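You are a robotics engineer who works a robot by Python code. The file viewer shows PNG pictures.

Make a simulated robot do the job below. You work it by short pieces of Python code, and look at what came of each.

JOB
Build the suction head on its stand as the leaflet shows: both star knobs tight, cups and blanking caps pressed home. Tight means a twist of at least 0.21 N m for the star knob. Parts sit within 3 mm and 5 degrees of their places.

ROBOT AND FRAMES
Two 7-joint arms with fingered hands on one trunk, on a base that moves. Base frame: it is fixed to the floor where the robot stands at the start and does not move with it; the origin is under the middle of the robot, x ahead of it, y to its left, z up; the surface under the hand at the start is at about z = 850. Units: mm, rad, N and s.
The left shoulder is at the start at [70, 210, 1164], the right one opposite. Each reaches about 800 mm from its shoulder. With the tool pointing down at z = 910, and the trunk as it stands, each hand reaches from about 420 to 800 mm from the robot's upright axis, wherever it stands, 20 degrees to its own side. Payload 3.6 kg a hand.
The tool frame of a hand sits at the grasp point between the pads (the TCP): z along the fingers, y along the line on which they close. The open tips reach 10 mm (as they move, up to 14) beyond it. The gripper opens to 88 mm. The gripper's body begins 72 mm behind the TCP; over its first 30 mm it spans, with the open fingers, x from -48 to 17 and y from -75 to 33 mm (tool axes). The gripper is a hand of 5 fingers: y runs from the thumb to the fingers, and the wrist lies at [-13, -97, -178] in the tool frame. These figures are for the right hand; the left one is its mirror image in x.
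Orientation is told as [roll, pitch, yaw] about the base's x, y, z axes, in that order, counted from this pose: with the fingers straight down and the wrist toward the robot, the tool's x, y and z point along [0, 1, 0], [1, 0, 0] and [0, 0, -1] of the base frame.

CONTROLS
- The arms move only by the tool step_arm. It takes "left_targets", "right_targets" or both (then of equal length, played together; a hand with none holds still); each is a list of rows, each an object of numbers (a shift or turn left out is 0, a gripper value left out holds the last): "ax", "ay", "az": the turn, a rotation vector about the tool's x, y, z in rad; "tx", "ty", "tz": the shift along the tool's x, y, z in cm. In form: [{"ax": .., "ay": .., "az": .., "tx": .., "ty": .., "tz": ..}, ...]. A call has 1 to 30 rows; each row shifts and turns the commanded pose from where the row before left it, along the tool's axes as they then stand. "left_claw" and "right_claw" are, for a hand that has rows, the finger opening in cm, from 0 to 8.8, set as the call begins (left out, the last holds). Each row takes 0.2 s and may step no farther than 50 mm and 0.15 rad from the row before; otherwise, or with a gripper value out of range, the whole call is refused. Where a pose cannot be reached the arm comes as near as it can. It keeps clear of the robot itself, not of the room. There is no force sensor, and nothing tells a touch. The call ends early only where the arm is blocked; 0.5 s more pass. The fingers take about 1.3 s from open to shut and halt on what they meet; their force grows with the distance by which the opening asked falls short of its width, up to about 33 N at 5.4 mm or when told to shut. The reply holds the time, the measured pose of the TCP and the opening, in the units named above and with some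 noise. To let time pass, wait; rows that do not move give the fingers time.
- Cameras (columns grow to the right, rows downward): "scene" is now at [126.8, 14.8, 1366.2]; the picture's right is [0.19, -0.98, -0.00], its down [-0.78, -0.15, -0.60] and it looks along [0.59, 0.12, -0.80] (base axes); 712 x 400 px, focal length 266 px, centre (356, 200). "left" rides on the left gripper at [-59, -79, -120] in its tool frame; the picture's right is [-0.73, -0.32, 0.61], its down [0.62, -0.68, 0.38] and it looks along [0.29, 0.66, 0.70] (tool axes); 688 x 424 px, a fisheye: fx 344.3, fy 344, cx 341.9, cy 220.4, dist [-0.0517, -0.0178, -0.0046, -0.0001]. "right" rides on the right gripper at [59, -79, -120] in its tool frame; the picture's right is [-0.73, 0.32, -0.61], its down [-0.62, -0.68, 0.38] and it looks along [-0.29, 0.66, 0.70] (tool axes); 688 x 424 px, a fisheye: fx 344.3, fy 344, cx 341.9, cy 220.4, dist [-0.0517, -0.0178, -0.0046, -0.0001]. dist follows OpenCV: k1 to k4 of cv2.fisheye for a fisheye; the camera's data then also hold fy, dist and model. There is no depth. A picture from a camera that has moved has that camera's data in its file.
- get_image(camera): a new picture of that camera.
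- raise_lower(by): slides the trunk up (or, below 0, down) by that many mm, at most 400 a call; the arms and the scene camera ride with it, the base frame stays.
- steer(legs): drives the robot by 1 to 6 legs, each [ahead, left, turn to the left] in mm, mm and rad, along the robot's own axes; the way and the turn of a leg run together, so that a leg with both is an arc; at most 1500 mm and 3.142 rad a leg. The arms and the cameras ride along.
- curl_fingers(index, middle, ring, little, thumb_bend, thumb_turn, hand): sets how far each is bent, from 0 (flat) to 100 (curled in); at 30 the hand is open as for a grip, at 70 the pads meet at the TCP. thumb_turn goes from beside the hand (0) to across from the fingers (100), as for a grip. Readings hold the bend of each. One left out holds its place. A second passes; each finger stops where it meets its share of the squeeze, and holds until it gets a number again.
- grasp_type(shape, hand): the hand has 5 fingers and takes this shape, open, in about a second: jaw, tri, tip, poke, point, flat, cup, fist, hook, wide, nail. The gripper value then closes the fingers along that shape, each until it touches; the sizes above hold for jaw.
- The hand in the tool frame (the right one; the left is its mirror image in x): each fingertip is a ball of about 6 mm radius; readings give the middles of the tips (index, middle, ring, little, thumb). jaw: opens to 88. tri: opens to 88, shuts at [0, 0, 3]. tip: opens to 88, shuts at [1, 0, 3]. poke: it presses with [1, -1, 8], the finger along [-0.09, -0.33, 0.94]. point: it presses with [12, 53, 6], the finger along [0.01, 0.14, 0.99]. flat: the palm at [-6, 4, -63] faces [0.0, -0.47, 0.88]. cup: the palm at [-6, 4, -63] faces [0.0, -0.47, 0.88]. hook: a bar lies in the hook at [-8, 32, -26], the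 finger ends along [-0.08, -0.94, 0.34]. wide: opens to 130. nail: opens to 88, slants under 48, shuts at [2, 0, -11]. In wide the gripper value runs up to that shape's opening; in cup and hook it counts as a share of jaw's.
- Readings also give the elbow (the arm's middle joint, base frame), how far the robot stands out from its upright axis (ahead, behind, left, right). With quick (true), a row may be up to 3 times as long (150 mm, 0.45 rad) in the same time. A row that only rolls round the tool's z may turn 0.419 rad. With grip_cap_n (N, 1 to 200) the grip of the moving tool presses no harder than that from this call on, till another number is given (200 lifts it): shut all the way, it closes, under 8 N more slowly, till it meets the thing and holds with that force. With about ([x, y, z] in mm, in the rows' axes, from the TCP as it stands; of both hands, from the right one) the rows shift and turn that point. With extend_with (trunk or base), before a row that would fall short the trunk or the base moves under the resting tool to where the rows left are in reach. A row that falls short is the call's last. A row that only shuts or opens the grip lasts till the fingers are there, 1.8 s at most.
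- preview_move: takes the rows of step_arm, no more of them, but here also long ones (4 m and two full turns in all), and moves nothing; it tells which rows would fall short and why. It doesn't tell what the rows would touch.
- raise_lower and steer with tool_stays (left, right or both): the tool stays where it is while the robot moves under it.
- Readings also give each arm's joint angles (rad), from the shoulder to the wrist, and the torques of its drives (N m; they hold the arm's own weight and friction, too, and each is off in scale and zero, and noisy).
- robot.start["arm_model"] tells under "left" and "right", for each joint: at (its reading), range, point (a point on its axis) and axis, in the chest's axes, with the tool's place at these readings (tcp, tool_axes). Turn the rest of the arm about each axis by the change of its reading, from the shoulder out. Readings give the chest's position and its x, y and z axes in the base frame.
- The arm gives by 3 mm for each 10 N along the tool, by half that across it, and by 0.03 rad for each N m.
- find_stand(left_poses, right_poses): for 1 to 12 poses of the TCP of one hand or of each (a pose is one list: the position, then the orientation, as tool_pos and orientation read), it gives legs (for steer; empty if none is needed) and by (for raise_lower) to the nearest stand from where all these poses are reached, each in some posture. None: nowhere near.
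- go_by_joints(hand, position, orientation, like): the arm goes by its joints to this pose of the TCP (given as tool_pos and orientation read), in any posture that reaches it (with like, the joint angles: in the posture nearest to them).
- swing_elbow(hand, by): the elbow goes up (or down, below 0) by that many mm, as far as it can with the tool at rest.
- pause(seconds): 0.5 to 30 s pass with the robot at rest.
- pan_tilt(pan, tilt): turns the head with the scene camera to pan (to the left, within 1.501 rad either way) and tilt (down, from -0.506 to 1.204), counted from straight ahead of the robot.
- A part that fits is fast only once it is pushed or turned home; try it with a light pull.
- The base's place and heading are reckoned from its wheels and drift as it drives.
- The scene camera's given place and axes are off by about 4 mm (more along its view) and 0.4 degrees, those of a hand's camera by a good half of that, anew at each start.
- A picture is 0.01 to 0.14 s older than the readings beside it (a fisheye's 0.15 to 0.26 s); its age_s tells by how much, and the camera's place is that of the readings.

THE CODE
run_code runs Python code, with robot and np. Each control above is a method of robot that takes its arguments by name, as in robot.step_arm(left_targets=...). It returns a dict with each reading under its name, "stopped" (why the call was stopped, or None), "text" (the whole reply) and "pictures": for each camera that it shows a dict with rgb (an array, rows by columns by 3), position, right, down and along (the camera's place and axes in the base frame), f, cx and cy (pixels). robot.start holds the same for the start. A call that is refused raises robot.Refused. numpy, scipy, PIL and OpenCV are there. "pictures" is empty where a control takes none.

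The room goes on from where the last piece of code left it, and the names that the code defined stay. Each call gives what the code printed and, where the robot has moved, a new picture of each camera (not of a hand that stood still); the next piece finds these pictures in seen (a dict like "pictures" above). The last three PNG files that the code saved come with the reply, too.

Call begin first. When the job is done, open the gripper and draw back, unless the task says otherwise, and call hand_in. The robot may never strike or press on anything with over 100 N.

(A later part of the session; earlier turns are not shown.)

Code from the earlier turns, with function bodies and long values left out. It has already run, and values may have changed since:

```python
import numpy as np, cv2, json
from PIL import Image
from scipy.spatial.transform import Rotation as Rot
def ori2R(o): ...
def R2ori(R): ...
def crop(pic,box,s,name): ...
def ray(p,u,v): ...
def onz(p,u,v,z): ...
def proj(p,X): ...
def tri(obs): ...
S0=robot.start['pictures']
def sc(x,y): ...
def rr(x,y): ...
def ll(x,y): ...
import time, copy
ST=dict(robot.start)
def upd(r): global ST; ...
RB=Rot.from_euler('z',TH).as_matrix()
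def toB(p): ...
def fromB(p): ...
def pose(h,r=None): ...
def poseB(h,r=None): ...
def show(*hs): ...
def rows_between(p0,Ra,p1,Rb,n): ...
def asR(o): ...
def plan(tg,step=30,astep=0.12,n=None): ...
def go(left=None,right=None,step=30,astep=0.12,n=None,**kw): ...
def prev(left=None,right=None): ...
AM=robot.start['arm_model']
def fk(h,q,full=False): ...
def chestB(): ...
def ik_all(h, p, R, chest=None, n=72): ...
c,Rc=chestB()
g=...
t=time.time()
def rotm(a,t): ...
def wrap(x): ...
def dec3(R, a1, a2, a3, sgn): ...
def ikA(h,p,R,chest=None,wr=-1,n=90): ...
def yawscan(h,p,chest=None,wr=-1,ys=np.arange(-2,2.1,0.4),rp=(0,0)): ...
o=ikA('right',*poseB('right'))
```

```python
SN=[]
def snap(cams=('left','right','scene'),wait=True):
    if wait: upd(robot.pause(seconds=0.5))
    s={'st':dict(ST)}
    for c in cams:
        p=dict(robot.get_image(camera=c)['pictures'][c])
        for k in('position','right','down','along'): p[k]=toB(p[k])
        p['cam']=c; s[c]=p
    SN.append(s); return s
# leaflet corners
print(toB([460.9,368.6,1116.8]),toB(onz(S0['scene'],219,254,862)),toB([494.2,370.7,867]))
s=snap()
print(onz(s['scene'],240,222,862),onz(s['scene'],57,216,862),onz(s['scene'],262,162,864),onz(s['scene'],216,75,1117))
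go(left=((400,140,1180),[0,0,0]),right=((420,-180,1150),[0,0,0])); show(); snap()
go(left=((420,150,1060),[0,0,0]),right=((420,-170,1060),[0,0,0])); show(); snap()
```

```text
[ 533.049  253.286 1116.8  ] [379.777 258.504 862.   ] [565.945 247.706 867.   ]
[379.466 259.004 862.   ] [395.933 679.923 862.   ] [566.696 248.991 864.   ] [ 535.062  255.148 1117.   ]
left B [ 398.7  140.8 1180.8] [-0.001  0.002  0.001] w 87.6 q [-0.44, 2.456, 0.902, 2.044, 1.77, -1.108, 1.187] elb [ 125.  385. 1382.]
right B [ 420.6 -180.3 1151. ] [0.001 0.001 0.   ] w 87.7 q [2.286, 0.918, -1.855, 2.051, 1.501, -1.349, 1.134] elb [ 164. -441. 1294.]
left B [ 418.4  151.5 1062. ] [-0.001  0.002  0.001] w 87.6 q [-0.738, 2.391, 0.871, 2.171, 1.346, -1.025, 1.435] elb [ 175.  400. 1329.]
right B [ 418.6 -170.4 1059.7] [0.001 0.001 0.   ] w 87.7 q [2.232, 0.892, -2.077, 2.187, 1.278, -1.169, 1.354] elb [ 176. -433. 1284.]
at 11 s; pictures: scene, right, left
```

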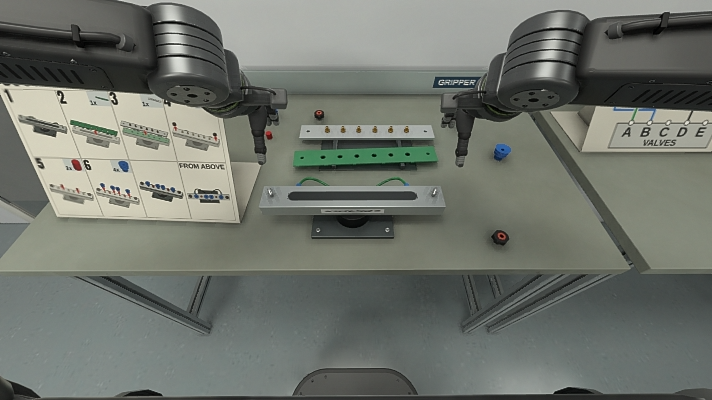

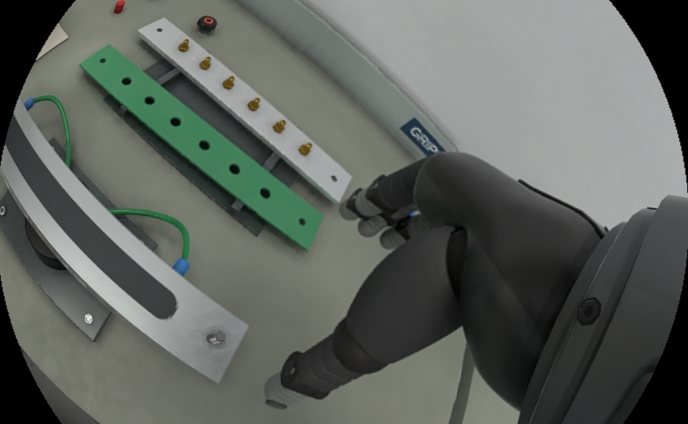

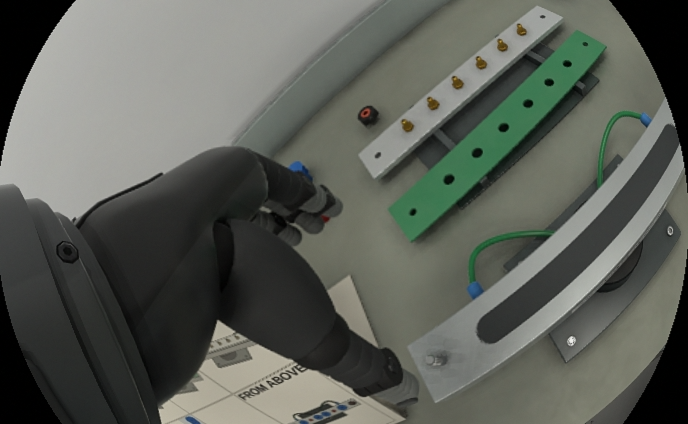

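```python
LEAF=np.array([[533,253,1117],[380,258,862],[396,680,862],[549,675,1117]],float)
def leafdist(h,p=None,R=None,e=None):
    if p is None: p,R=poseB(h); e=toB(ST[h+'_elbow'])
    R=asR(R); w=np.array(p)+R@np.array([13 if h=='left' else -13,-97,-178])
    a,b=np.meshgrid(np.linspace(0,1,30),np.linspace(0,1,43)); G=LEAF[0]+a.reshape(-1,1)*(LEAF[1]-LEAF[0])+b.reshape(-1,1)*(LEAF[3]-LEAF[0])
    def sd(u,v):
        P=u+np.linspace(0,1,30)[:,None]*(v-u); return np.linalg.norm(P[:,None]-G[None],axis=2).min().round(0)
    return 'leaflet dist: forearm %s hand %s'%(sd(w,np.array(e)),sd(np.array(p,float),w))
for L,R_ in[(((400,150,995),[0,0,0]),((400,-175,995),[0,0,0])),
            (((450,110,1050),[0,0,-0.5]),((450,-150,1050),[0,0,0.5])),
            (((500,110,1020),[0,0,0.35]),((500,-220,1020),[0,0,-0.35])),
            (((560,110,1000),[0,-0.2,0]),((560,-170,1000),[0,-0.2,0])),
            (((575,125,950),[0,0,0]),((575,-200,950),[0,0,0]))]:
    go(left=L,right=R_); show(); print(leafdist('left')); snap()
Image.fromarray(np.vstack([np.hstack([SN[i]['left']['rgb'],SN[i]['right']['rgb']]) for i in(3,4,5)])).save('a.png')
```

```text
left B [401.1 150.3 993.1] [-0.001  0.002  0.001] w 87.6 q [-0.866, 2.403, 0.792, 2.272, 1.072, -0.998, 1.667] elb [ 196.  398. 1305.]
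right B [ 399.5 -175.6  996.4] [0.001 0.001 0.   ] w 87.7 q [2.126, 0.925, -2.161, 2.288, 1.058, -1.131, 1.497] elb [ 183. -442. 1259.]
leaflet dist: forearm 242.0 hand 117.0
left B [ 451.3  110.  1052. ] [ 0.007 -0.003 -0.504] w 87.6 q [-0.841, 2.443, 0.878, 1.988, 1.529, -0.7, 0.806] elb [ 198.  390. 1317.]
right B [ 449.9 -149.6 1049.4] [-0.     0.001  0.499] w 87.7 q [2.159, 0.887, -2.086, 2.002, 1.491, -0.843, 0.674] elb [ 187. -430. 1274.]
leaflet dist: forearm 215.0 hand 148.0
left B [ 488.8  111.8 1023.9] [-0.004  0.004  0.204] w 87.6 q [-1.154, 2.555, 1.18, 1.862, 1.199, -1.264, 1.564] elb [ 254.  356. 1264.]
right B [ 492.6 -212.4 1024.8] [-0.004 -0.004 -0.241] w 87.7 q [2.152, 0.791, -2.185, 1.909, 1.222, -1.115, 1.442] elb [ 208. -412. 1277.]
leaflet dist: forearm 217.0 hand 143.0
left B [ 495.7  112.4 1019.7] [-0.009 -0.02   0.184] w 87.6 q [-1.162, 2.553, 1.171, 1.855, 1.162, -1.234, 1.555] elb [ 255.  360. 1261.]
right B [ 517.7 -196.6 1014.9] [ 0.008 -0.068 -0.163] w 87.7 q [2.091, 0.752, -2.173, 1.861, 1.126, -1.031, 1.438] elb [ 219. -405. 1270.]
leaflet dist: forearm 212.0 hand 143.0
left B [ 501.3  114.2 1016.7] [-0.007 -0.021  0.163] w 87.6 q [-1.155, 2.555, 1.141, 1.841, 1.162, -1.192, 1.536] elb [ 254.  357. 1262.]
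right B [ 530.2 -197.8  998.7] [ 0.006 -0.049 -0.128] w 87.7 q [2.042, 0.731, -2.176, 1.791, 1.136, -0.972, 1.377] elb [ 225. -396. 1260.]
leaflet dist: forearm 206.0 hand 141.0
at 21 s; pictures: scene, right, left, a.png
```

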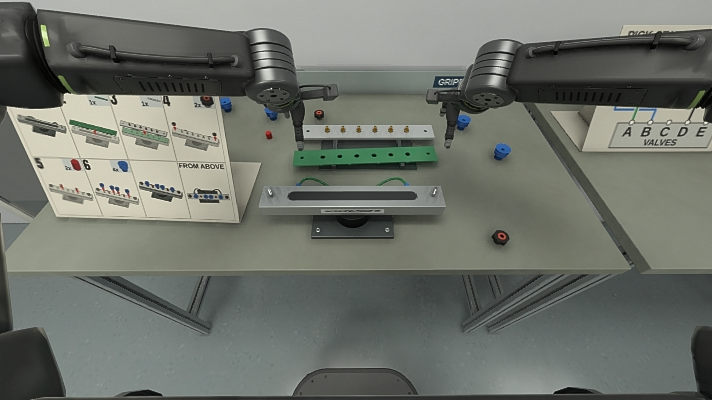

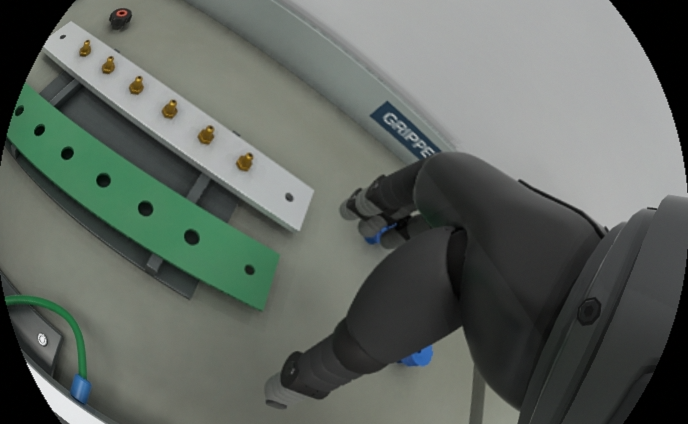

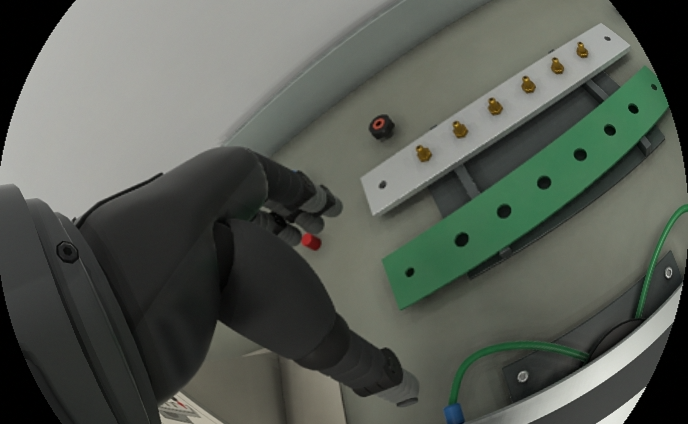

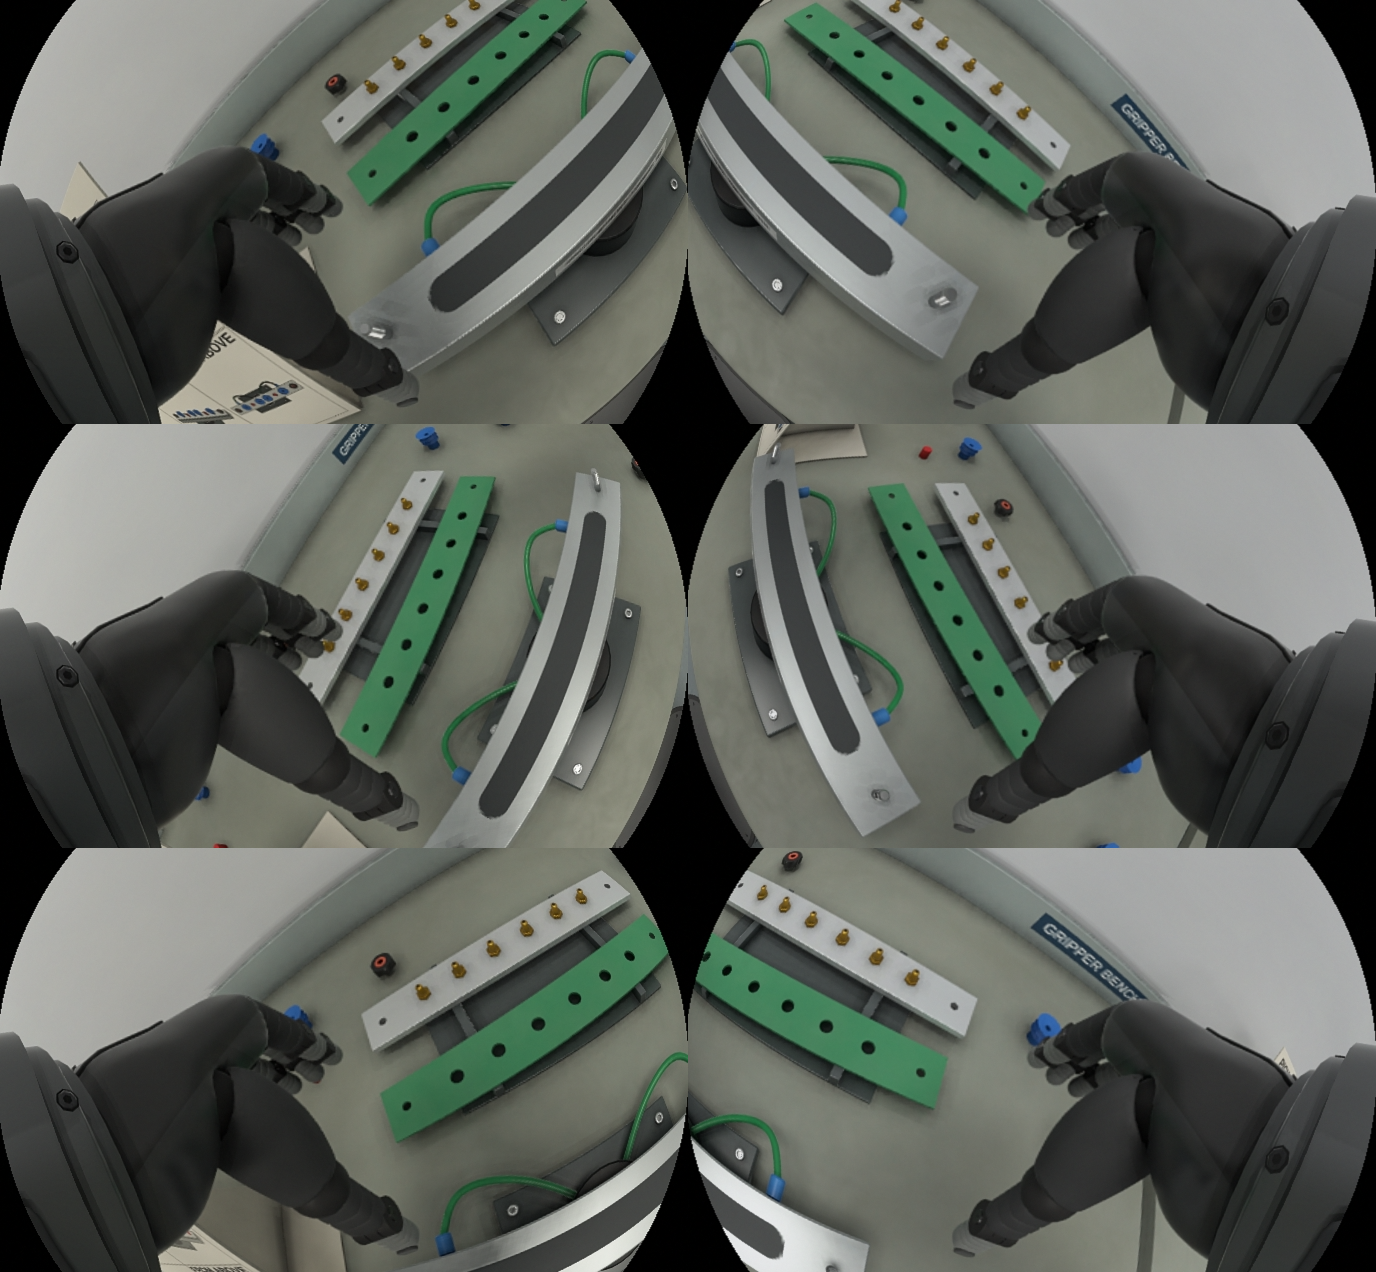

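```python
_go=go
def go(left=None,right=None,**kw):
    r=_go(left=left,right=right,**kw)
    for h,v in(('left',left),('right',right)):
        if v is not None and v[0] is not None:
            e=poseB(h)[0]-np.array(v[0])
            if np.linalg.norm(e)>4: print('!! off target',h,e.round(1), r['text'][:200].replace('\n',' | '))
    return r
go(left=((400,150,1130),[0,0,0]),right=((420,-260,1130),[0,0,0]))
go(left=((370,230,1250),[0,0,-0.2])); show()
o=ikA('left',(370,230,1250),[0,0,-0.2]); print(o)
```

```text
left B [ 368.9  228.5 1252.2] [-0.002  0.001 -0.198] w 87.6 q [-0.204, 2.201, 0.813, 1.939, 2.0, -1.227, 0.611] elb [  60.  448. 1352.]
right B [ 420.8 -261.6 1133. ] [-0.004 -0.002  0.005] w 87.7 q [2.428, 1.124, -2.075, 2.059, 1.497, -1.248, 0.918] elb [ 112. -474. 1271.]
(np.float64(0.2772637356352603), array([-0.085,  2.288,  0.622,  1.944,  2.096, -1.109,  0.548]), array([  43.372,  429.06 , 1375.989]))
at 25 s; pictures: scene, right, left
```

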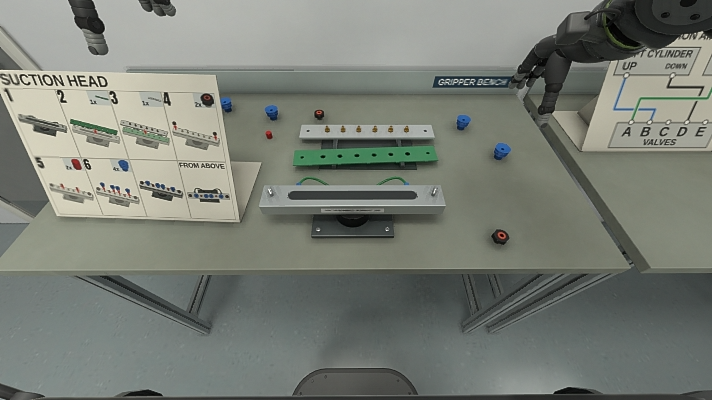

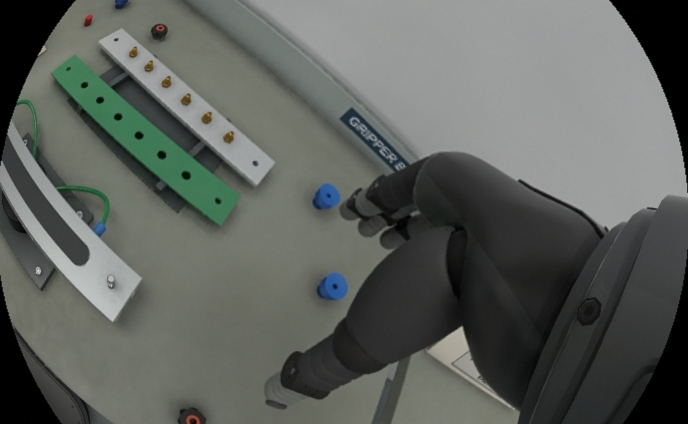

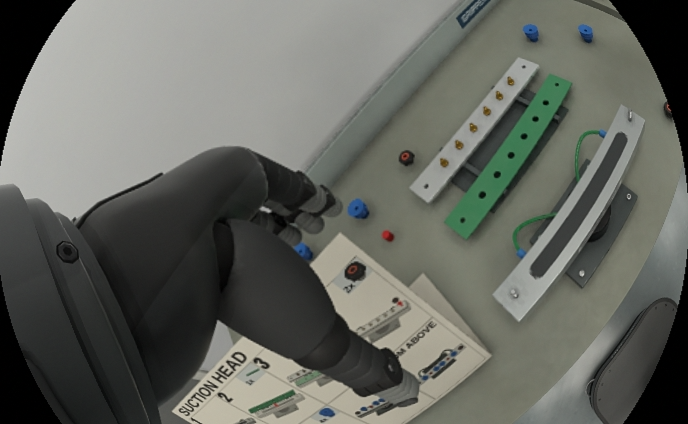

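```python
def gj(h,p,o,like=None):
    kw={} if like is None else dict(like=[float(x) for x in like])
    return upd(robot.go_by_joints(hand=h,position=[float(x) for x in fromB(p)],orientation=[float(x) for x in R2ori(RB@asR(o))],**kw))
snap()
try:
    r=gj('left',(450,170,1225),[0,0,-0.2],like=[2.45,0.75,-1.95,1.85,1.8,-1.2,0.75]); print(r['text'][:300]); show()
except robot.Refused as e: print(e)
```

```text
time_s: 29.6
left_tool_pos: [399.2, 268.3, 1226.3]
left_orientation: [-0.001, 0.001, 0.031]
left_width: 87.6
left_shape: jaw
left_bend: [30.0, 30.0, 30.0, 30.0, 30.0, 97.0]
left_fingertips: [[-4.8, 49.4, 1.7], [9.3, 49.5, 2.8], [23.1, 49.8, -0.1], [35.5, 48.3, -15.9], [0.5, -49.7, 0.5]]
left_joint a
left B [ 450.   169.8 1226.3] [-0.001  0.001 -0.2  ] w 87.6 q [2.499, 0.778, -2.018, 1.752, 1.817, -1.208, 0.719] elb [ 152.  408. 1345.]
right B [ 420.4 -261.8 1133. ] [-0.004 -0.002  0.005] w 87.7 q [2.421, 1.129, -2.066, 2.063, 1.494, -1.253, 0.92] elb [ 114. -479. 1270.]
at 30 s; pictures: scene, left
```

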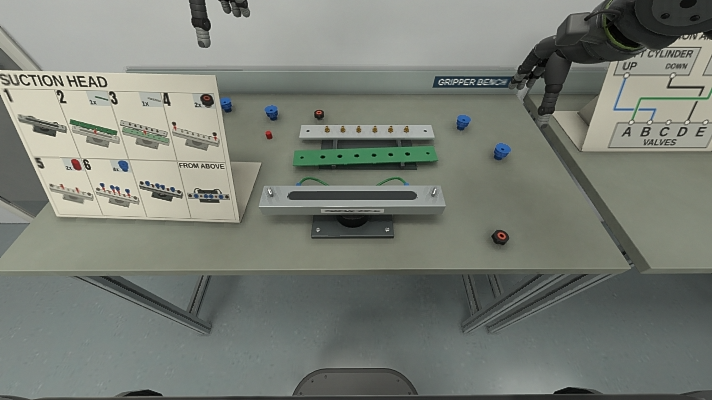

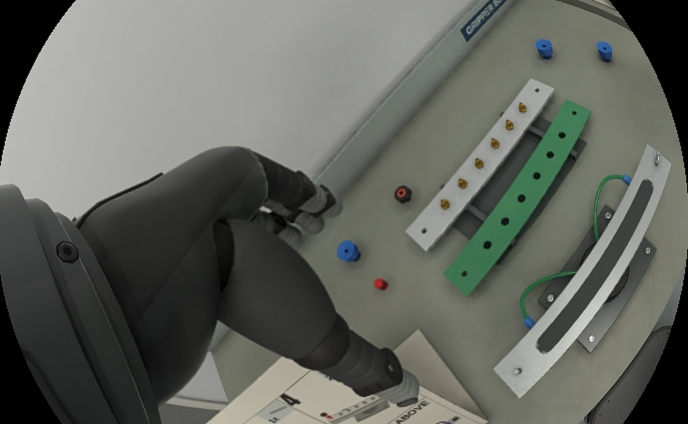

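```python
snap()
for L,R_ in[(((440,140,1100),[0,0,0]),((440,-190,1100),[0,0,0])),
            (((395,178,990),[0,0,0.1]),((395,-165,990),[0,0,-0.1])),
            (((350,150,1010),[0,0,0]),((350,-140,1010),[0,0,0])),
            (((500,110,1020),[0,0,0.35]),((500,-220,1020),[0,0,-0.35])),
            (((560,110,1000),[0,-0.2,0]),((560,-170,1000),[0,-0.2,0])),
            (((575,135,950),[0,0,0]),((575,-195,950),[0,0,0]))]:
    go(left=L,right=R_); show(); print(leafdist('left')); snap()
print(len(SN))
Image.fromarray(np.vstack([np.hstack([SN[i]['left']['rgb'],SN[i]['right']['rgb']]) for i in(11,12,14)])).save('a.png')
```

```text
!! off target left [ 3.6  2.6 -1.2] time_s: 32.4 | left_tool_pos: [399.2, 240.4, 1098.8] | left_orientation: [0.003, 0.004, 0.231] | left_width: 87.6 | left_shape: jaw | left_bend: [30.0, 30.0, 30.0, 30.0, 30.0, 97.0] | left_fingertips: [[-4.8, 49.
left B [ 443.6  142.6 1098.8] [ 0.003  0.004 -0.   ] w 87.6 q [2.388, 0.714, -2.178, 2.028, 1.468, -1.073, 1.297] elb [ 184.  391. 1334.]
right B [ 441.4 -189.5 1099.6] [ 0.001 -0.002 -0.005] w 87.7 q [2.306, 0.901, -2.072, 2.059, 1.405, -1.164, 1.183] elb [ 166. -434. 1296.]
leaflet dist: forearm 264.0 hand 130.0
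left B [391.8 176.  990.1] [-0.007 -0.006  0.097] w 87.6 q [2.175, 0.89, -2.232, 2.327, 1.028, -1.162, 1.658] elb [ 185.  432. 1270.]
right B [ 392.2 -164.5  988.9] [ 0.001 -0.004 -0.09 ] w 87.7 q [2.135, 0.852, -2.183, 2.314, 1.033, -1.189, 1.674] elb [ 195. -426. 1267.]
leaflet dist: forearm 243.0 hand 98.0
left B [ 350.7  150.8 1009.3] [0.007 0.002 0.005] w 87.6 q [2.224, 0.878, -2.176, 2.457, 1.087, -1.208, 1.67] elb [ 182.  433. 1282.]
right B [ 350.3 -138.9 1009.6] [ 0.     0.    -0.004] w 87.7 q [2.196, 0.833, -2.133, 2.449, 1.098, -1.229, 1.707] elb [ 193. -422. 1283.]
leaflet dist: forearm 291.0 hand 146.0
!! off target left [-0.5 -3.9  3. ] time_s: 38.3 | left_tool_pos: [461.9, 217.6, 1023.0] | left_orientation: [0.003, 0.002, 0.578] | left_width: 87.6 | left_shape: jaw | left_bend: [30.0, 30.0, 30.0, 30.0, 30.0, 97.0] | left_fingertips: [[-4.8, 49.
left B [ 499.5  106.1 1023. ] [0.003 0.002 0.347] w 87.6 q [2.07, 0.473, -2.089, 1.787, 1.279, -1.246, 1.707] elb [ 255.  324. 1288.]
right B [ 501.  -220.9 1017.5] [ 0.     0.005 -0.349] w 87.7 q [2.112, 0.771, -2.171, 1.861, 1.215, -1.164, 1.517] elb [ 212. -410. 1270.]
leaflet dist: forearm 223.0 hand 150.0
!! off target right [-1.5  0.4  4.3] time_s: 40.2 | left_tool_pos: [520.8, 238.2, 998.7] | left_orientation: [-0.003, -0.201, 0.234] | left_width: 87.6 | left_shape: jaw | left_bend: [30.0, 30.0, 30.0, 30.0, 30.0, 97.0] | left_fingertips: [[-4.8, 49
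left B [561.5 112.6 998.7] [-0.003 -0.201  0.003] w 87.6 q [1.977, 0.529, -2.154, 1.721, 0.937, -0.909, 1.539] elb [ 263.  344. 1259.]
right B [ 558.5 -169.6 1004.3] [-0.007 -0.196 -0.001] w 87.7 q [2.0, 0.679, -2.168, 1.761, 0.944, -0.866, 1.422] elb [ 240. -383. 1256.]
leaflet dist: forearm 165.0 hand 135.0
left B [574.3 136.1 950.6] [ 0.    -0.004  0.002] w 87.6 q [1.892, 0.492, -2.182, 1.503, 1.234, -0.817, 1.243] elb [ 274.  331. 1238.]
right B [ 577.5 -195.2  951. ] [0.001 0.002 0.005] w 87.7 q [1.871, 0.635, -2.149, 1.503, 1.246, -0.791, 1.086] elb [ 252. -373. 1224.]
leaflet dist: forearm 116.0 hand 109.0
16
at 42 s; pictures: scene, right, left, a.png
```

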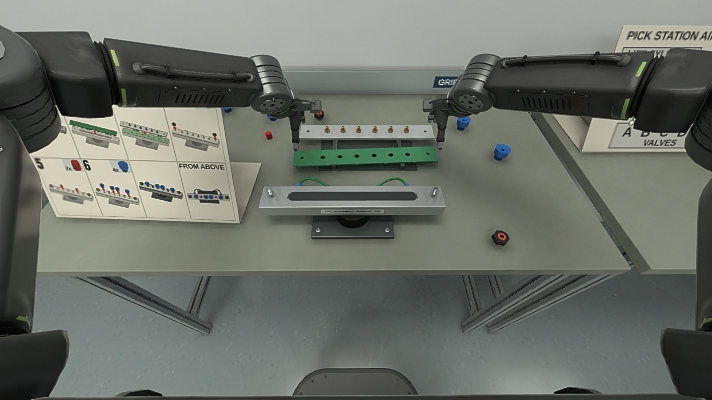

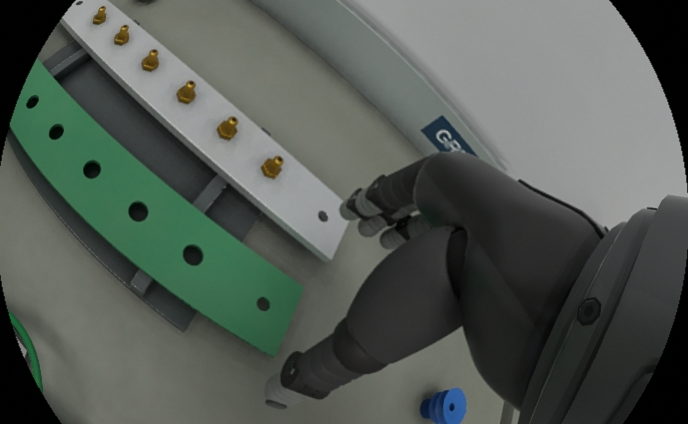

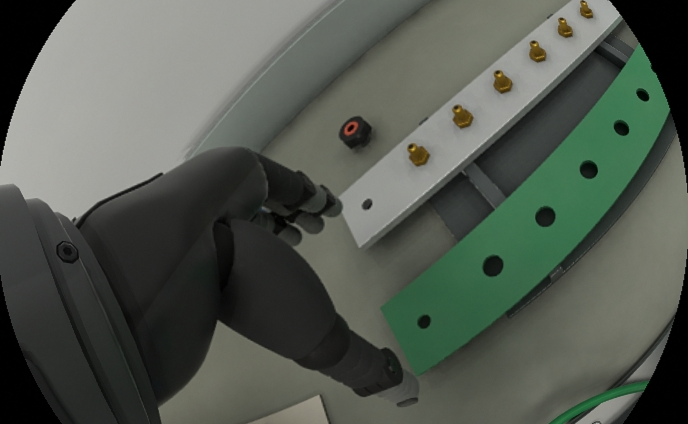

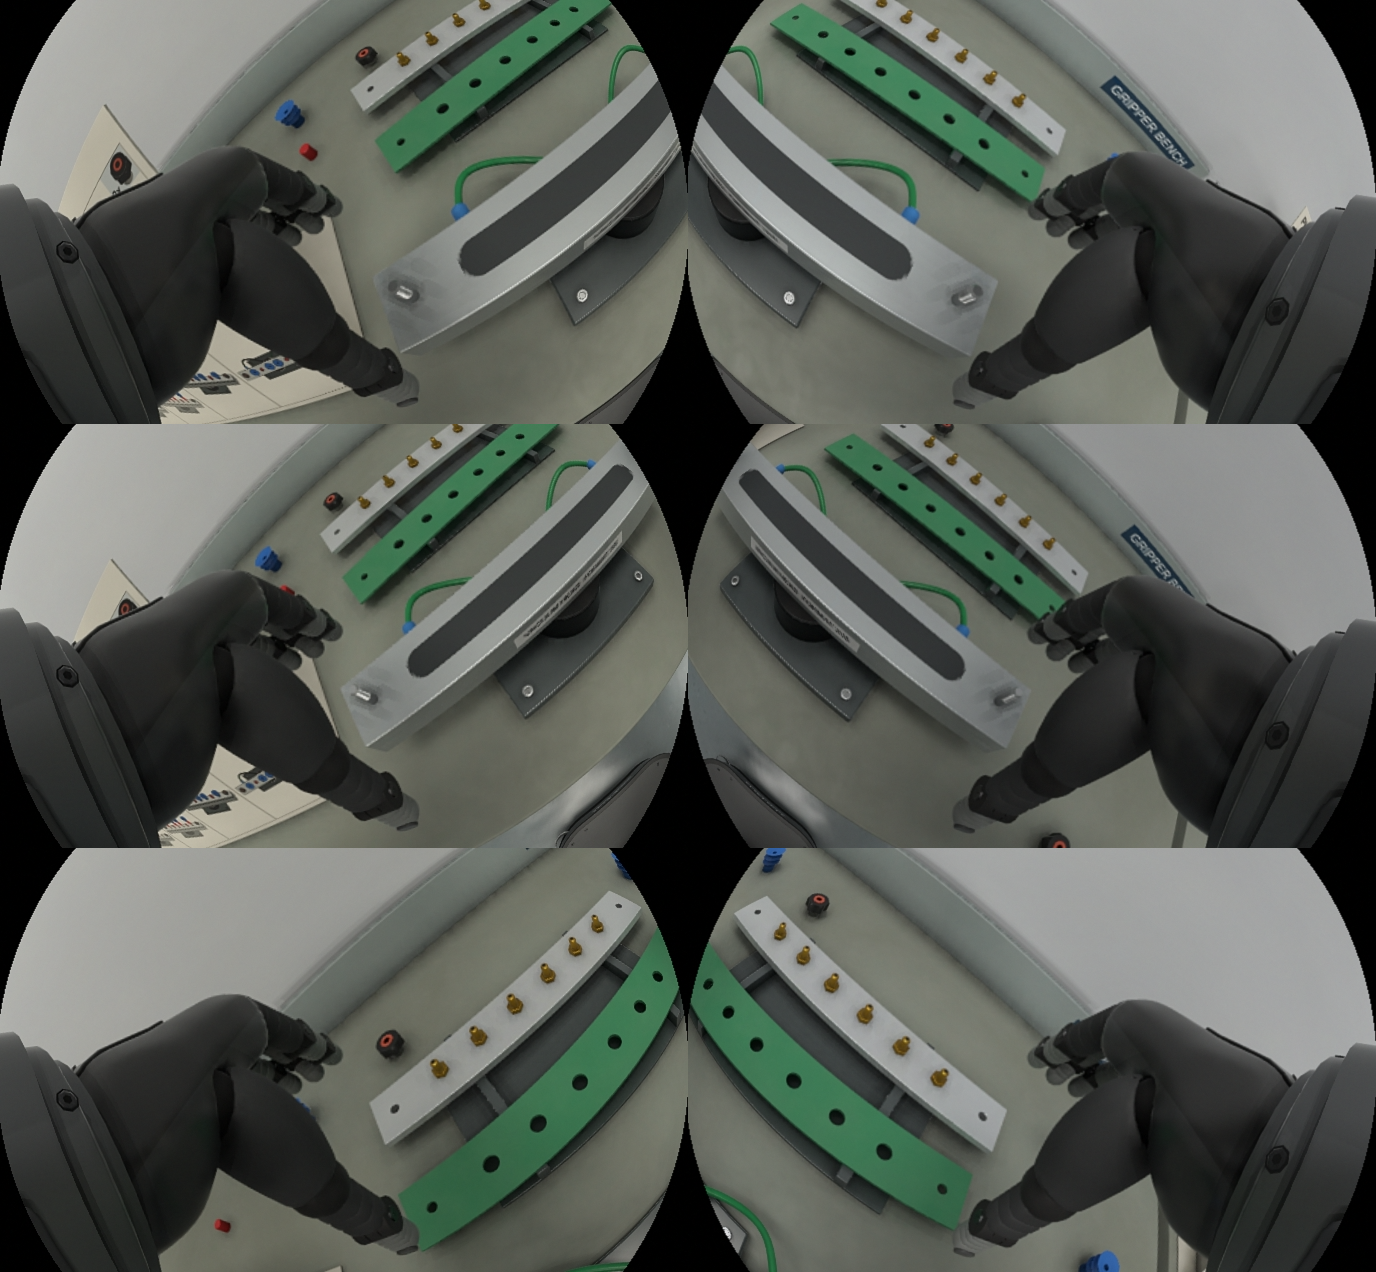

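```python
from scipy import ndimage as ndi
from scipy.optimize import least_squares
CAL={c:np.zeros(6) for c in('left','right','scene')}
def cal(p,x=None):
    x=CAL[p['cam']] if x is None else x
    M=np.array([p['right'],p['down'],p['along']]).T; U,_,V=np.linalg.svd(M);M=U@V
    q=dict(p); q['position']=p['position']+M@x[:3]; M=M@Rot.from_rotvec(x[3:]).as_matrix()
    q['right'],q['down'],q['along']=M.T; return q
def rect(p,c,half=20,res=0.25,ex=(0,-1,0),ey=(-1,0,0)):
    # top view: image right=-y, down=-x
    hx,hy=(half,half) if np.isscalar(half) else half
    a,b=np.meshgrid(np.arange(-hx,hx+1e-6,res),np.arange(-hy,hy+1e-6,res))
    G=np.asarray(c,float)+a[...,None]*np.array(ex)+b[...,None]*np.array(ey)
    uv=proj(p,G).astype(np.float32)
    return cv2.remap(p['rgb'],uv[...,0],uv[...,1],cv2.INTER_CUBIC),G
def hole(p,c,rad,half=None,ch=1,tol=7):
    uv=proj(p,c)
    if not(12<uv[0]<p['rgb'].shape[1]-12 and 12<uv[1]<p['rgb'].shape[0]-12): return None
    if p['cam']!='scene' and np.hypot(uv[0]-p['cx'],uv[1]-p['cy'])>330: return None
    half=half or rad+tol+2
    im,G=rect(p,c,half); g=im[...,ch].astype(float); bg=np.percentile(g,65); lo=np.percentile(g,1.5)
    if bg-lo<22: return None
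    lab,n=ndi.label(g<bg-0.4*(bg-lo)); best=None
    for i in range(1,n+1):
        m=ndi.binary_fill_holes(lab==i); r=np.sqrt(m.sum()/np.pi)*0.25
        if not 0.7*rad<r<1.35*rad or m[0].any() or m[-1].any() or m[:,0].any() or m[:,-1].any(): continue
        X=G[m].mean(0); ev=np.linalg.eigvalsh(np.cov(G[m].T))[1:]
        if ev[1]/ev[0]>1.8: continue
        d=np.linalg.norm(X-c)
        if d<tol and(best is None or d<best[0]): best=(d,X,r)
    return None if best is None else (best[1],best[2])
gL,gR=toB([521.2,265,883]),toB([611.8,-52.6,883]); pL,pR=toB([620.8,282.8,887]),toB([696.6,-38.9,887])
print(gL,gR,pL,pR,np.linalg.norm(gL-gR),np.linalg.norm(pL-pR))
PT={'gL':(gL,4.2),'gR':(gR,4.2),'pL':(pL,4.2),'pR':(pR,4.2)}
u=(gL-gR)/np.linalg.norm(gL-gR)
for i in range(6): PT['g%d'%i]=((gL+gR)/2+u*(2.5-i)*44.5,6.2)
def bundle(snaps,PT,tol=7):
    obs=[]
    for i,s in enumerate(snaps):
        for c in('left','right','scene'):
            if c not in s or (c=='scene' and i>1): continue
            p=cal(s[c])
            for k,(X,r) in PT.items():
                h=hole(p,X,r,tol=tol)
                if h: obs.append((i,c,k,proj(p,h[0]),h[1]))
    ks=list(PT); cs=['left','right','scene']
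    def res(x):
        C={c:x[6*j:6*j+6] for j,c in enumerate(cs)}; X=x[18:].reshape(-1,3); cache={}
        out=[]
        for i,c,k,uv,r in obs:
            if (i,c) not in cache: cache[i,c]=cal(snaps[i][c],C[c])
            out.append(proj(cache[i,c],X[ks.index(k)])-uv)
        pri=np.concatenate([np.r_[C[c][:3]/3,C[c][3:]/0.006]*0.3 for c in cs])
        return np.r_[np.concatenate(out),pri]
    x0=np.r_[np.concatenate([CAL[c] for c in cs]),np.concatenate([PT[k][0] for k in ks])]
    o=least_squares(res,x0,loss='soft_l1',f_scale=0.5,x_scale=np.r_[np.tile([1,1,1,.003,.003,.003],3),np.ones(3*len(ks))])
    for j,c in enumerate(cs): CAL[c]=o.x[6*j:6*j+6]
    for j,k in enumerate(ks): PT[k]=(o.x[18+3*j:21+3*j],PT[k][1])
    e=o.fun[:-18].reshape(-1,2)
    return obs,e
for it in range(2):
    obs,e=bundle(SN,PT); print(len(obs),np.sqrt((e**2).mean()),np.median(abs(e)))
print(CAL)
for k in PT: print(k,PT[k][0].round(2),np.median([o[4] for o in obs if o[2]==k]).round(2))
for i in range(len(SN)):
    print(i,[ (c,len(m),e[m].mean(0).round(2),e[m].std(0).round(2)) for c in('left','right') for m in [[j for j,o in enumerate(obs) if o[0]==i and o[1]==c]] if m])
```

```text
[568.028 138.632 883.   ] [ 583.506 -191.275  883.   ] [669.058 133.155 887.   ] [ 669.191 -197.354  887.   ] 330.2697685226427 330.50950061987635
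207 0.4878452723495475 0.26182782950041883
298 0.4855834618562699 0.28002914343622365
{'left': array([0.336, 2.211, 5.814, 0.003, 0.003, 0.007]), 'right': array([-0.51 ,  0.956,  4.712, -0.002,  0.004,  0.003]), 'scene': array([ 0.275,  1.746,  1.873, -0.005,  0.003,  0.003])}
gL [572.84 139.93 868.12] 4.59
gR [ 586.3  -195.79  869.46] 4.57
pL [676.47 133.59 872.94] 4.7
pR [ 673.17 -202.39  874.17] 4.66
g0 [575.3   84.74 867.93] 6.64
g1 [577.02  39.6  868.17] 6.65
g2 [578.82  -5.46 868.38] 6.64
g3 [580.67 -51.43 868.55] 6.66
g4 [582.47 -96.33 868.72] 6.61
g5 [ 584.16 -141.15  868.99] 6.59
0 [('left', 10, array([-0.08, -0.11]), array([0.08, 0.09])), ('right', 10, array([-0.12, -0.37]), array([0.18, 0.12]))]
1 [('left', 10, array([ 0.32, -0.34]), array([0.12, 0.11])), ('right', 10, array([0.59, 0.17]), array([0.12, 0.16]))]
2 [('left', 10, array([-0.05, -0.35]), array([0.12, 0.24])), ('right', 10, array([0.21, 0.52]), array([0.23, 0.32]))]
3 [('left', 8, array([-0.08, -0.28]), array([0.09, 0.06])), ('right', 9, array([ 0.02, -0.05]), array([0.25, 0.06]))]
4 [('left', 9, array([-0.08,  0.58]), array([0.09, 0.14])), ('right', 9, array([-0.32,  0.11]), array([0.05, 0.09]))]
5 [('left', 9, array([ 0.45, -0.62]), array([0.48, 0.3 ])), ('right', 7, array([-0.21, -0.76]), array([0.26, 0.09]))]
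6 [('left', 9, array([-1.22,  0.75]), array([0.32, 0.36])), ('right', 7, array([0.01, 1.08]), array([0.31, 0.17]))]
7 [('left', 9, array([-0.3 , -0.72]), array([0.13, 0.1 ])), ('right', 7, array([ 0.82, -0.85]), array([0.29, 0.28]))]
8 [('left', 10, array([-0.31,  0.86]), array([0.16, 0.11])), ('right', 10, array([-0.24,  0.09]), array([0.07, 0.12]))]
9 [('left', 10, array([0.58, 0.41]), array([0.13, 0.11])), ('right', 10, array([-0.12,  0.02]), array([0.07, 0.1 ]))]
10 [('left', 10, array([-0.06, -0.47]), array([0.15, 0.09])), ('right', 10, array([-0.65, -0.2 ]), array([0.1 , 0.07]))]
11 [('left', 7, array([-0.44,  0.42]), array([0.12, 0.22])), ('right', 9, array([0.11, 1.15]), array([0.07, 0.11]))]
12 [('left', 7, array([ 0.4 , -0.28]), array([0.19, 0.17])), ('right', 8, array([ 0.39, -0.6 ]), array([0.34, 0.08]))]
13 [('left', 8, array([0.06, 0.26]), array([0.13, 0.08])), ('right', 6, array([0.93, 0.21]), array([0.2 , 0.13]))]
14 [('left', 9, array([ 0.12, -0.04]), array([0.16, 0.22])), ('right', 8, array([-0.27, -0.26]), array([0.32, 0.3 ]))]
15 [('left', 7, array([0.44, 0.59]), array([0.09, 0.25])), ('right', 6, array([-0.27,  0.12]), array([0.1 , 0.09]))]
at 42 s; pictures: none, as the robot has not moved
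```

```python
from scipy.sparse import lil_matrix
def bundle2(snaps,obs,PT,focal=False,sp=0.3,sr=0.0015,spx=0.15):
    ks=list(PT); cs=['left','right','scene']; pics=sorted({(o[0],o[1]) for o in obs})
    by={pc:([ks.index(o[2]) for o in obs if (o[0],o[1])==pc],np.array([o[3] for o in obs if (o[0],o[1])==pc])) for pc in pics}
    n0=21;n1=n0+3*len(ks)
    def res(x):
        X=x[n0:n1].reshape(-1,3); D=x[n1:].reshape(-1,6); out=[]
        for j,(i,c) in enumerate(pics):
            ci=cs.index(c); p=cal(snaps[i][c],x[7*ci:7*ci+6]+D[j])
            if focal:
                p['f']=p['f']*(1+x[7*ci+6]); 
                if 'fy' in p:p['fy']=p['fy']*(1+x[7*ci+6])
            out.append(((proj(p,X[by[i,c][0]])-by[i,c][1])/spx).ravel())
        return np.r_[np.concatenate(out),(D/np.r_[[sp]*3,[sr]*3]).ravel(),x[:21]/np.tile([2.5,2.5,4,.005,.005,.005,.01],3)]
    x0=np.r_[np.concatenate([np.r_[CAL[c],0] for c in cs]),np.concatenate([PT[k][0] for k in ks]),np.zeros(6*len(pics))]
    sc_=np.r_[np.tile([1,1,1,.003,.003,.003,.003],3),np.ones(3*len(ks)),np.tile([1,1,1,.003,.003,.003],len(pics))]
    o=least_squares(res,x0,loss='soft_l1',f_scale=2,x_scale=sc_,max_nfev=15)
    sd=np.sqrt(np.diag(np.linalg.inv(o.jac.T@o.jac)))
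    print('cost',o.cost,'rms px',np.sqrt((o.fun[:2*len(obs)]**2).mean())*spx)
    for j,c in enumerate(cs): print(c,o.x[7*j:7*j+3].round(2),(o.x[7*j+3:7*j+7]*1e3).round(1),'sd',sd[7*j:7*j+3].round(2),(sd[7*j+3:7*j+7]*1e3).round(1))
    print('pose noise',o.x[n1:].reshape(-1,6).std(0)*[1,1,1,1e3,1e3,1e3])
    P={k:(o.x[n0+3*j:n0+3+3*j],PT[k][1]) for j,k in enumerate(ks)}
    for k in('gL','gR','pL','pR'):
        if k in P: print(k,P[k][0].round(2),sd[n0+3*ks.index(k):n0+3+3*ks.index(k)].round(2))
    return {c:o.x[7*j:7*j+6] for j,c in enumerate(cs)},P,{pc:o.x[n1:].reshape(-1,6)[j] for j,pc in enumerate(pics)}
t=time.time()
C1,P1,D1=bundle2(SN,obs,PT); C2,P2,D2=bundle2(SN,obs,PT,focal=True); print(time.time()-t)
```

```text
cost 120.78643751005816 rms px 0.05967364189589943
left [-0.22  1.73  6.15] [4.3 3.9 5.8 0. ] sd [0.92 0.76 1.04] [ 1.1  1.1  1.4 10. ]
right [ 0.74 -0.09  3.29] [-2.2  4.5  1.4  0. ] sd [0.91 0.8  1.08] [ 1.2  1.1  1.4 10. ]
scene [-1.56  1.55  2.28] [-3.4  5.6  3.2  0. ] sd [1.57 1.73 1.31] [ 2.5  2.3  1.8 10. ]
pose noise [0.323 0.175 0.455 1.181 0.845 0.827]
gL [572.77 139.43 869.9 ] [0.61 0.56 1.44]
gR [ 587.17 -196.1   870.34] [0.63 0.57 1.46]
pL [675.74 132.94 875.03] [0.64 0.61 1.45]
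pR [ 674.17 -202.63  875.29] [0.67 0.62 1.47]
cost 119.10656384982711 rms px 0.05946393779640116
left [-0.3   1.84  5.88] [4.4 4.  6.1 0.9] sd [0.94 0.76 1.07] [1.2 1.2 1.4 1.1]
right [ 0.44 -0.13  3.92] [-2.5  5.   1.7 -1.4] sd [0.93 0.8  1.13] [1.2 1.3 1.5 1.1]
scene [-1.56  1.79  0.81] [-3.2  5.3  3.6  2.1] sd [1.57 1.81 3.44] [2.6 2.3 1.9 5. ]
pose noise [0.316 0.17  0.448 1.204 0.849 0.812]
gL [572.68 139.5  869.98] [0.61 0.57 1.45]
gR [ 587.32 -196.11  869.91] [0.64 0.58 1.48]
pL [675.6  132.99 875.1 ] [0.65 0.62 1.46]
pR [ 674.43 -202.69  874.82] [0.68 0.64 1.49]
46.53632211685181
at 42 s; pictures: none, as the robot has not moved
```

```python
CAL.update(C1); PT=P1
def cp(i,c): return cal(SN[i][c],CAL[c]+D1.get((i,c),0))
from PIL import ImageDraw
def top(p,c,half=30,res=0.1,grid=10,marks=()):
    im,G=rect(p,c,half,res); im=Image.fromarray(im); d=ImageDraw.Draw(im)
    hx,hy=(half,half) if np.isscalar(half) else half
    if grid:
        for y in np.arange(np.ceil((c[1]-hx)/grid)*grid,c[1]+hx,grid):
            u=(c[1]+hx-y)/res; d.line([(u,0),(u,8)],fill='yellow'); d.text((u+2,8),'%d'%y,fill='yellow')
            for x in np.arange(np.ceil((c[0]-hy)/grid)*grid,c[0]+hy,grid):
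                v=(c[0]+hy-x)/res; d.ellipse([u-1,v-1,u+1,v+1],fill='yellow')
        for x in np.arange(np.ceil((c[0]-hy)/grid)*grid,c[0]+hy,grid):
            v=(c[0]+hy-x)/res; d.line([(0,v),(8,v)],fill='yellow'); d.text((10,v-5),'%d'%x,fill='yellow')
    for X,r in marks:
        u=(c[1]+hx-X[1])/res; v=(c[0]+hy-X[0])/res; d.ellipse([u-r/res,v-r/res,u+r/res,v+r/res],outline='red')
    return np.array(im)
def sv(ims,name='a.png'):
    if isinstance(ims[0],list): ims=np.vstack([np.hstack(r) for r in ims])
    else: ims=np.hstack(ims)
    Image.fromarray(ims).save(name)
sv([[top(cp(i,'left'),(399,170,930),40,0.18) for i in(11,12,2)],[top(cp(i,'right'),(399,-165,930),40,0.18) for i in(11,3,4)]])
sv([[top(cp(15,'left'),(572,139,870),40,0.14),top(cp(15,'right'),(587,-196,870),40,0.14)],[top(cp(14,'left'),(675,133,875),40,0.14),top(cp(14,'right'),(674,-202,875),40,0.14)]],'b.png')
```

```text
at 42 s; pictures: a.png, b.png
```

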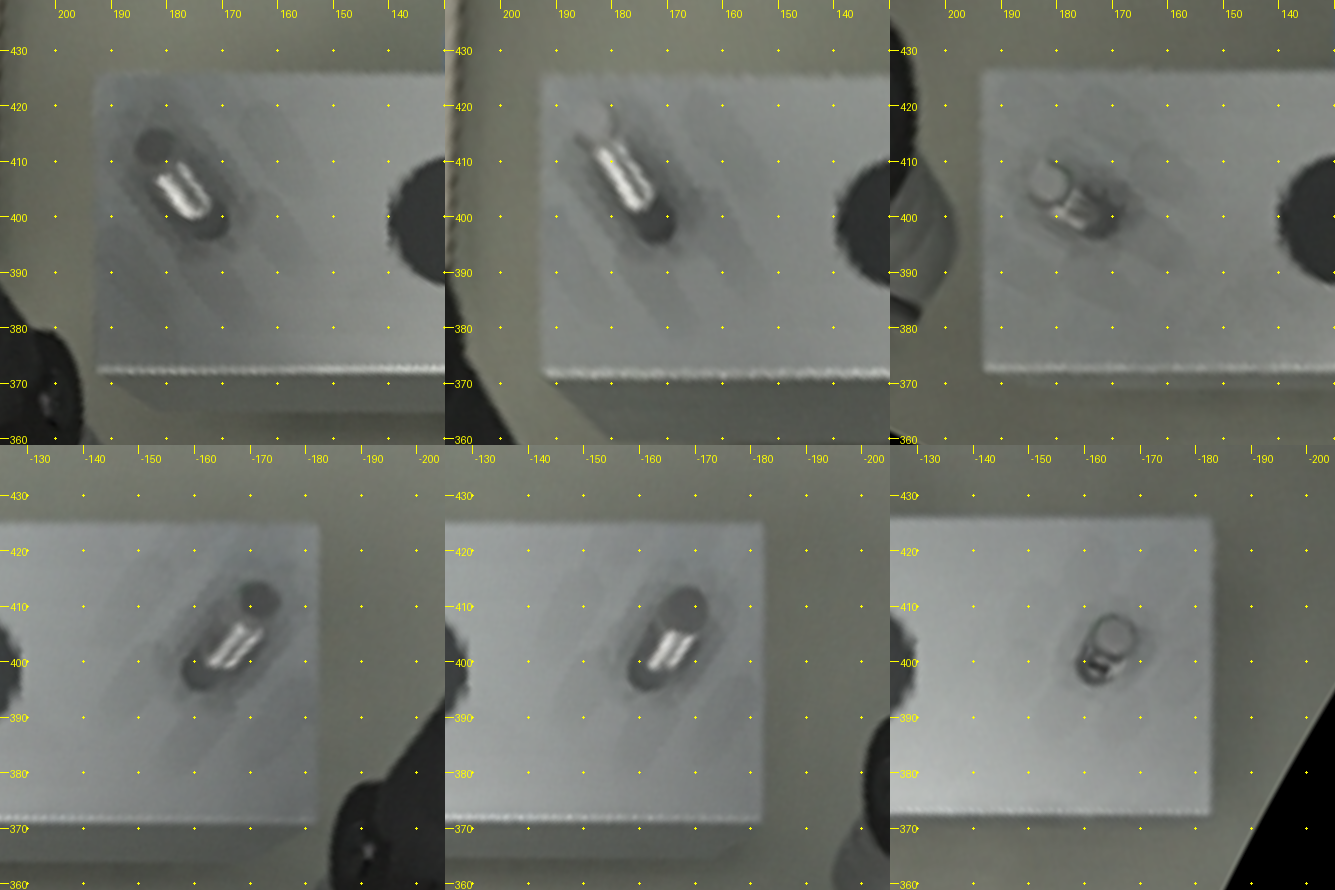

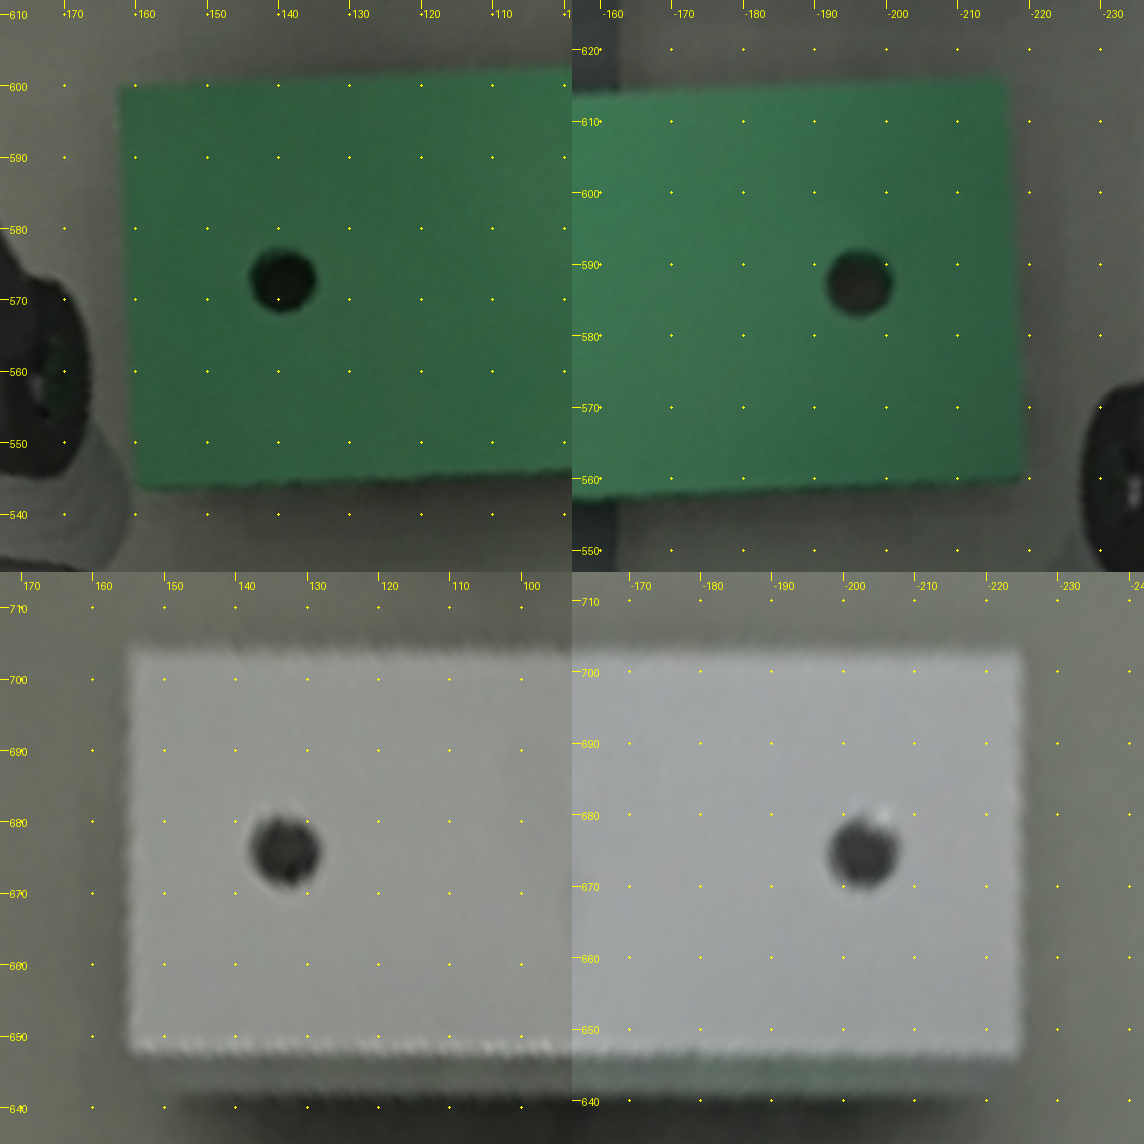

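```python
def samp(p,G):
    uv=proj(p,G).astype(np.float32); sh=uv.shape[:-1]; uv=uv.reshape(-1,sh[-1],2)
    return cv2.remap(p['rgb'].astype(np.float32),uv[...,0],uv[...,1],cv2.INTER_CUBIC).reshape(*sh,3)
def edge(p,X,t,n,w=5,L=6,sign=None):
    # edge near X with tangent t, outward normal n -> offset along n, strength
    s=np.arange(-w,w+.01,0.1); a=np.linspace(-L/2,L/2,13)
    G=np.array(X)+a[:,None,None]*np.array(t)+s[None,:,None]*np.array(n)
    uv=proj(p,G)
    if uv[...,0].min()<2 or uv[...,1].min()<2 or uv[...,0].max()>p['rgb'].shape[1]-3 or uv[...,1].max()>p['rgb'].shape[0]-3: return None
    if p['cam']!='scene' and np.hypot(uv[...,0]-p['cx'],uv[...,1]-p['cy']).max()>335: return None
    v=samp(p,G).mean(0); g=ndi.gaussian_filter1d(v,4,axis=0,order=1)*10
    m=np.linalg.norm(g,axis=1) if sign is None else g@np.array(sign,float)
    i=np.argmax(m)
    if i<5 or i>len(s)-6: return None
    ww=np.clip(m[i-5:i+6]-0.7*m[i],0,None); return (s[i-5:i+6]*ww).sum()/ww.sum(),m[i]
E=[]
for i in range(1,14):
  for c in('left','right'):
    p=cp(i,c); sg=1 if c=='left' else -1; yc=5
    if np.linalg.norm(p['position']-[399,yc+sg*170,925])>330: continue
    for X,t,n,k in[((427,yc+sg*y,924),(0,1,0),(1,0,0),'far') for y in(150,165,180)]+[((x,yc+sg*190,924),(1,0,0),(0,sg,0),c) for x in(385,399,413)]:
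        e=edge(p,X,t,n,sign=[-.3,-.3,-.4],w=4)
        if e and e[1]>6: E.append((p,k,proj(p,np.array(X)+e[0]*np.array(n)),i))
def resb(x):
    out=[]
    for p,k,uv,i in E:
        P=onz(p,*uv,x[2]); q=Rot.from_euler('z',-x[3]).apply(P-[x[0],x[1],0])
        out.append(q[0]-28 if k=='far' else q[1]-x[4] if k=='left' else -q[1]-x[4])
    return np.array(out)
o=least_squares(resb,[399,5,924,0,190],loss='soft_l1',f_scale=0.2); print(len(E),o.x,np.median(abs(o.fun)))
BODY=o.x; ZB=BODY[2]
sL=np.array([BODY[0]-168*np.sin(BODY[3]),BODY[1]+168*np.cos(BODY[3]),ZB]); sR=np.array([BODY[0]+168*np.sin(BODY[3]),BODY[1]-168*np.cos(BODY[3]),ZB]); print(sL,sR)
sv([[top(cp(i,'left'),sL+[0,0,z],16,0.1,marks=[(sL,4)]) for i,z in((11,0),(11,25),(2,25),(3,25))],[top(cp(i,'right'),sR+[0,0,z],16,0.1,marks=[(sR,4)]) for i,z in((11,0),(11,25),(3,25),(4,25))]])
```

```text
60 [399.038   5.553 927.255  -0.003 188.821] 0.13977455514092263
[399.602 173.552 927.255] [ 398.475 -162.446  927.255]
at 42 s; pictures: a.png
```

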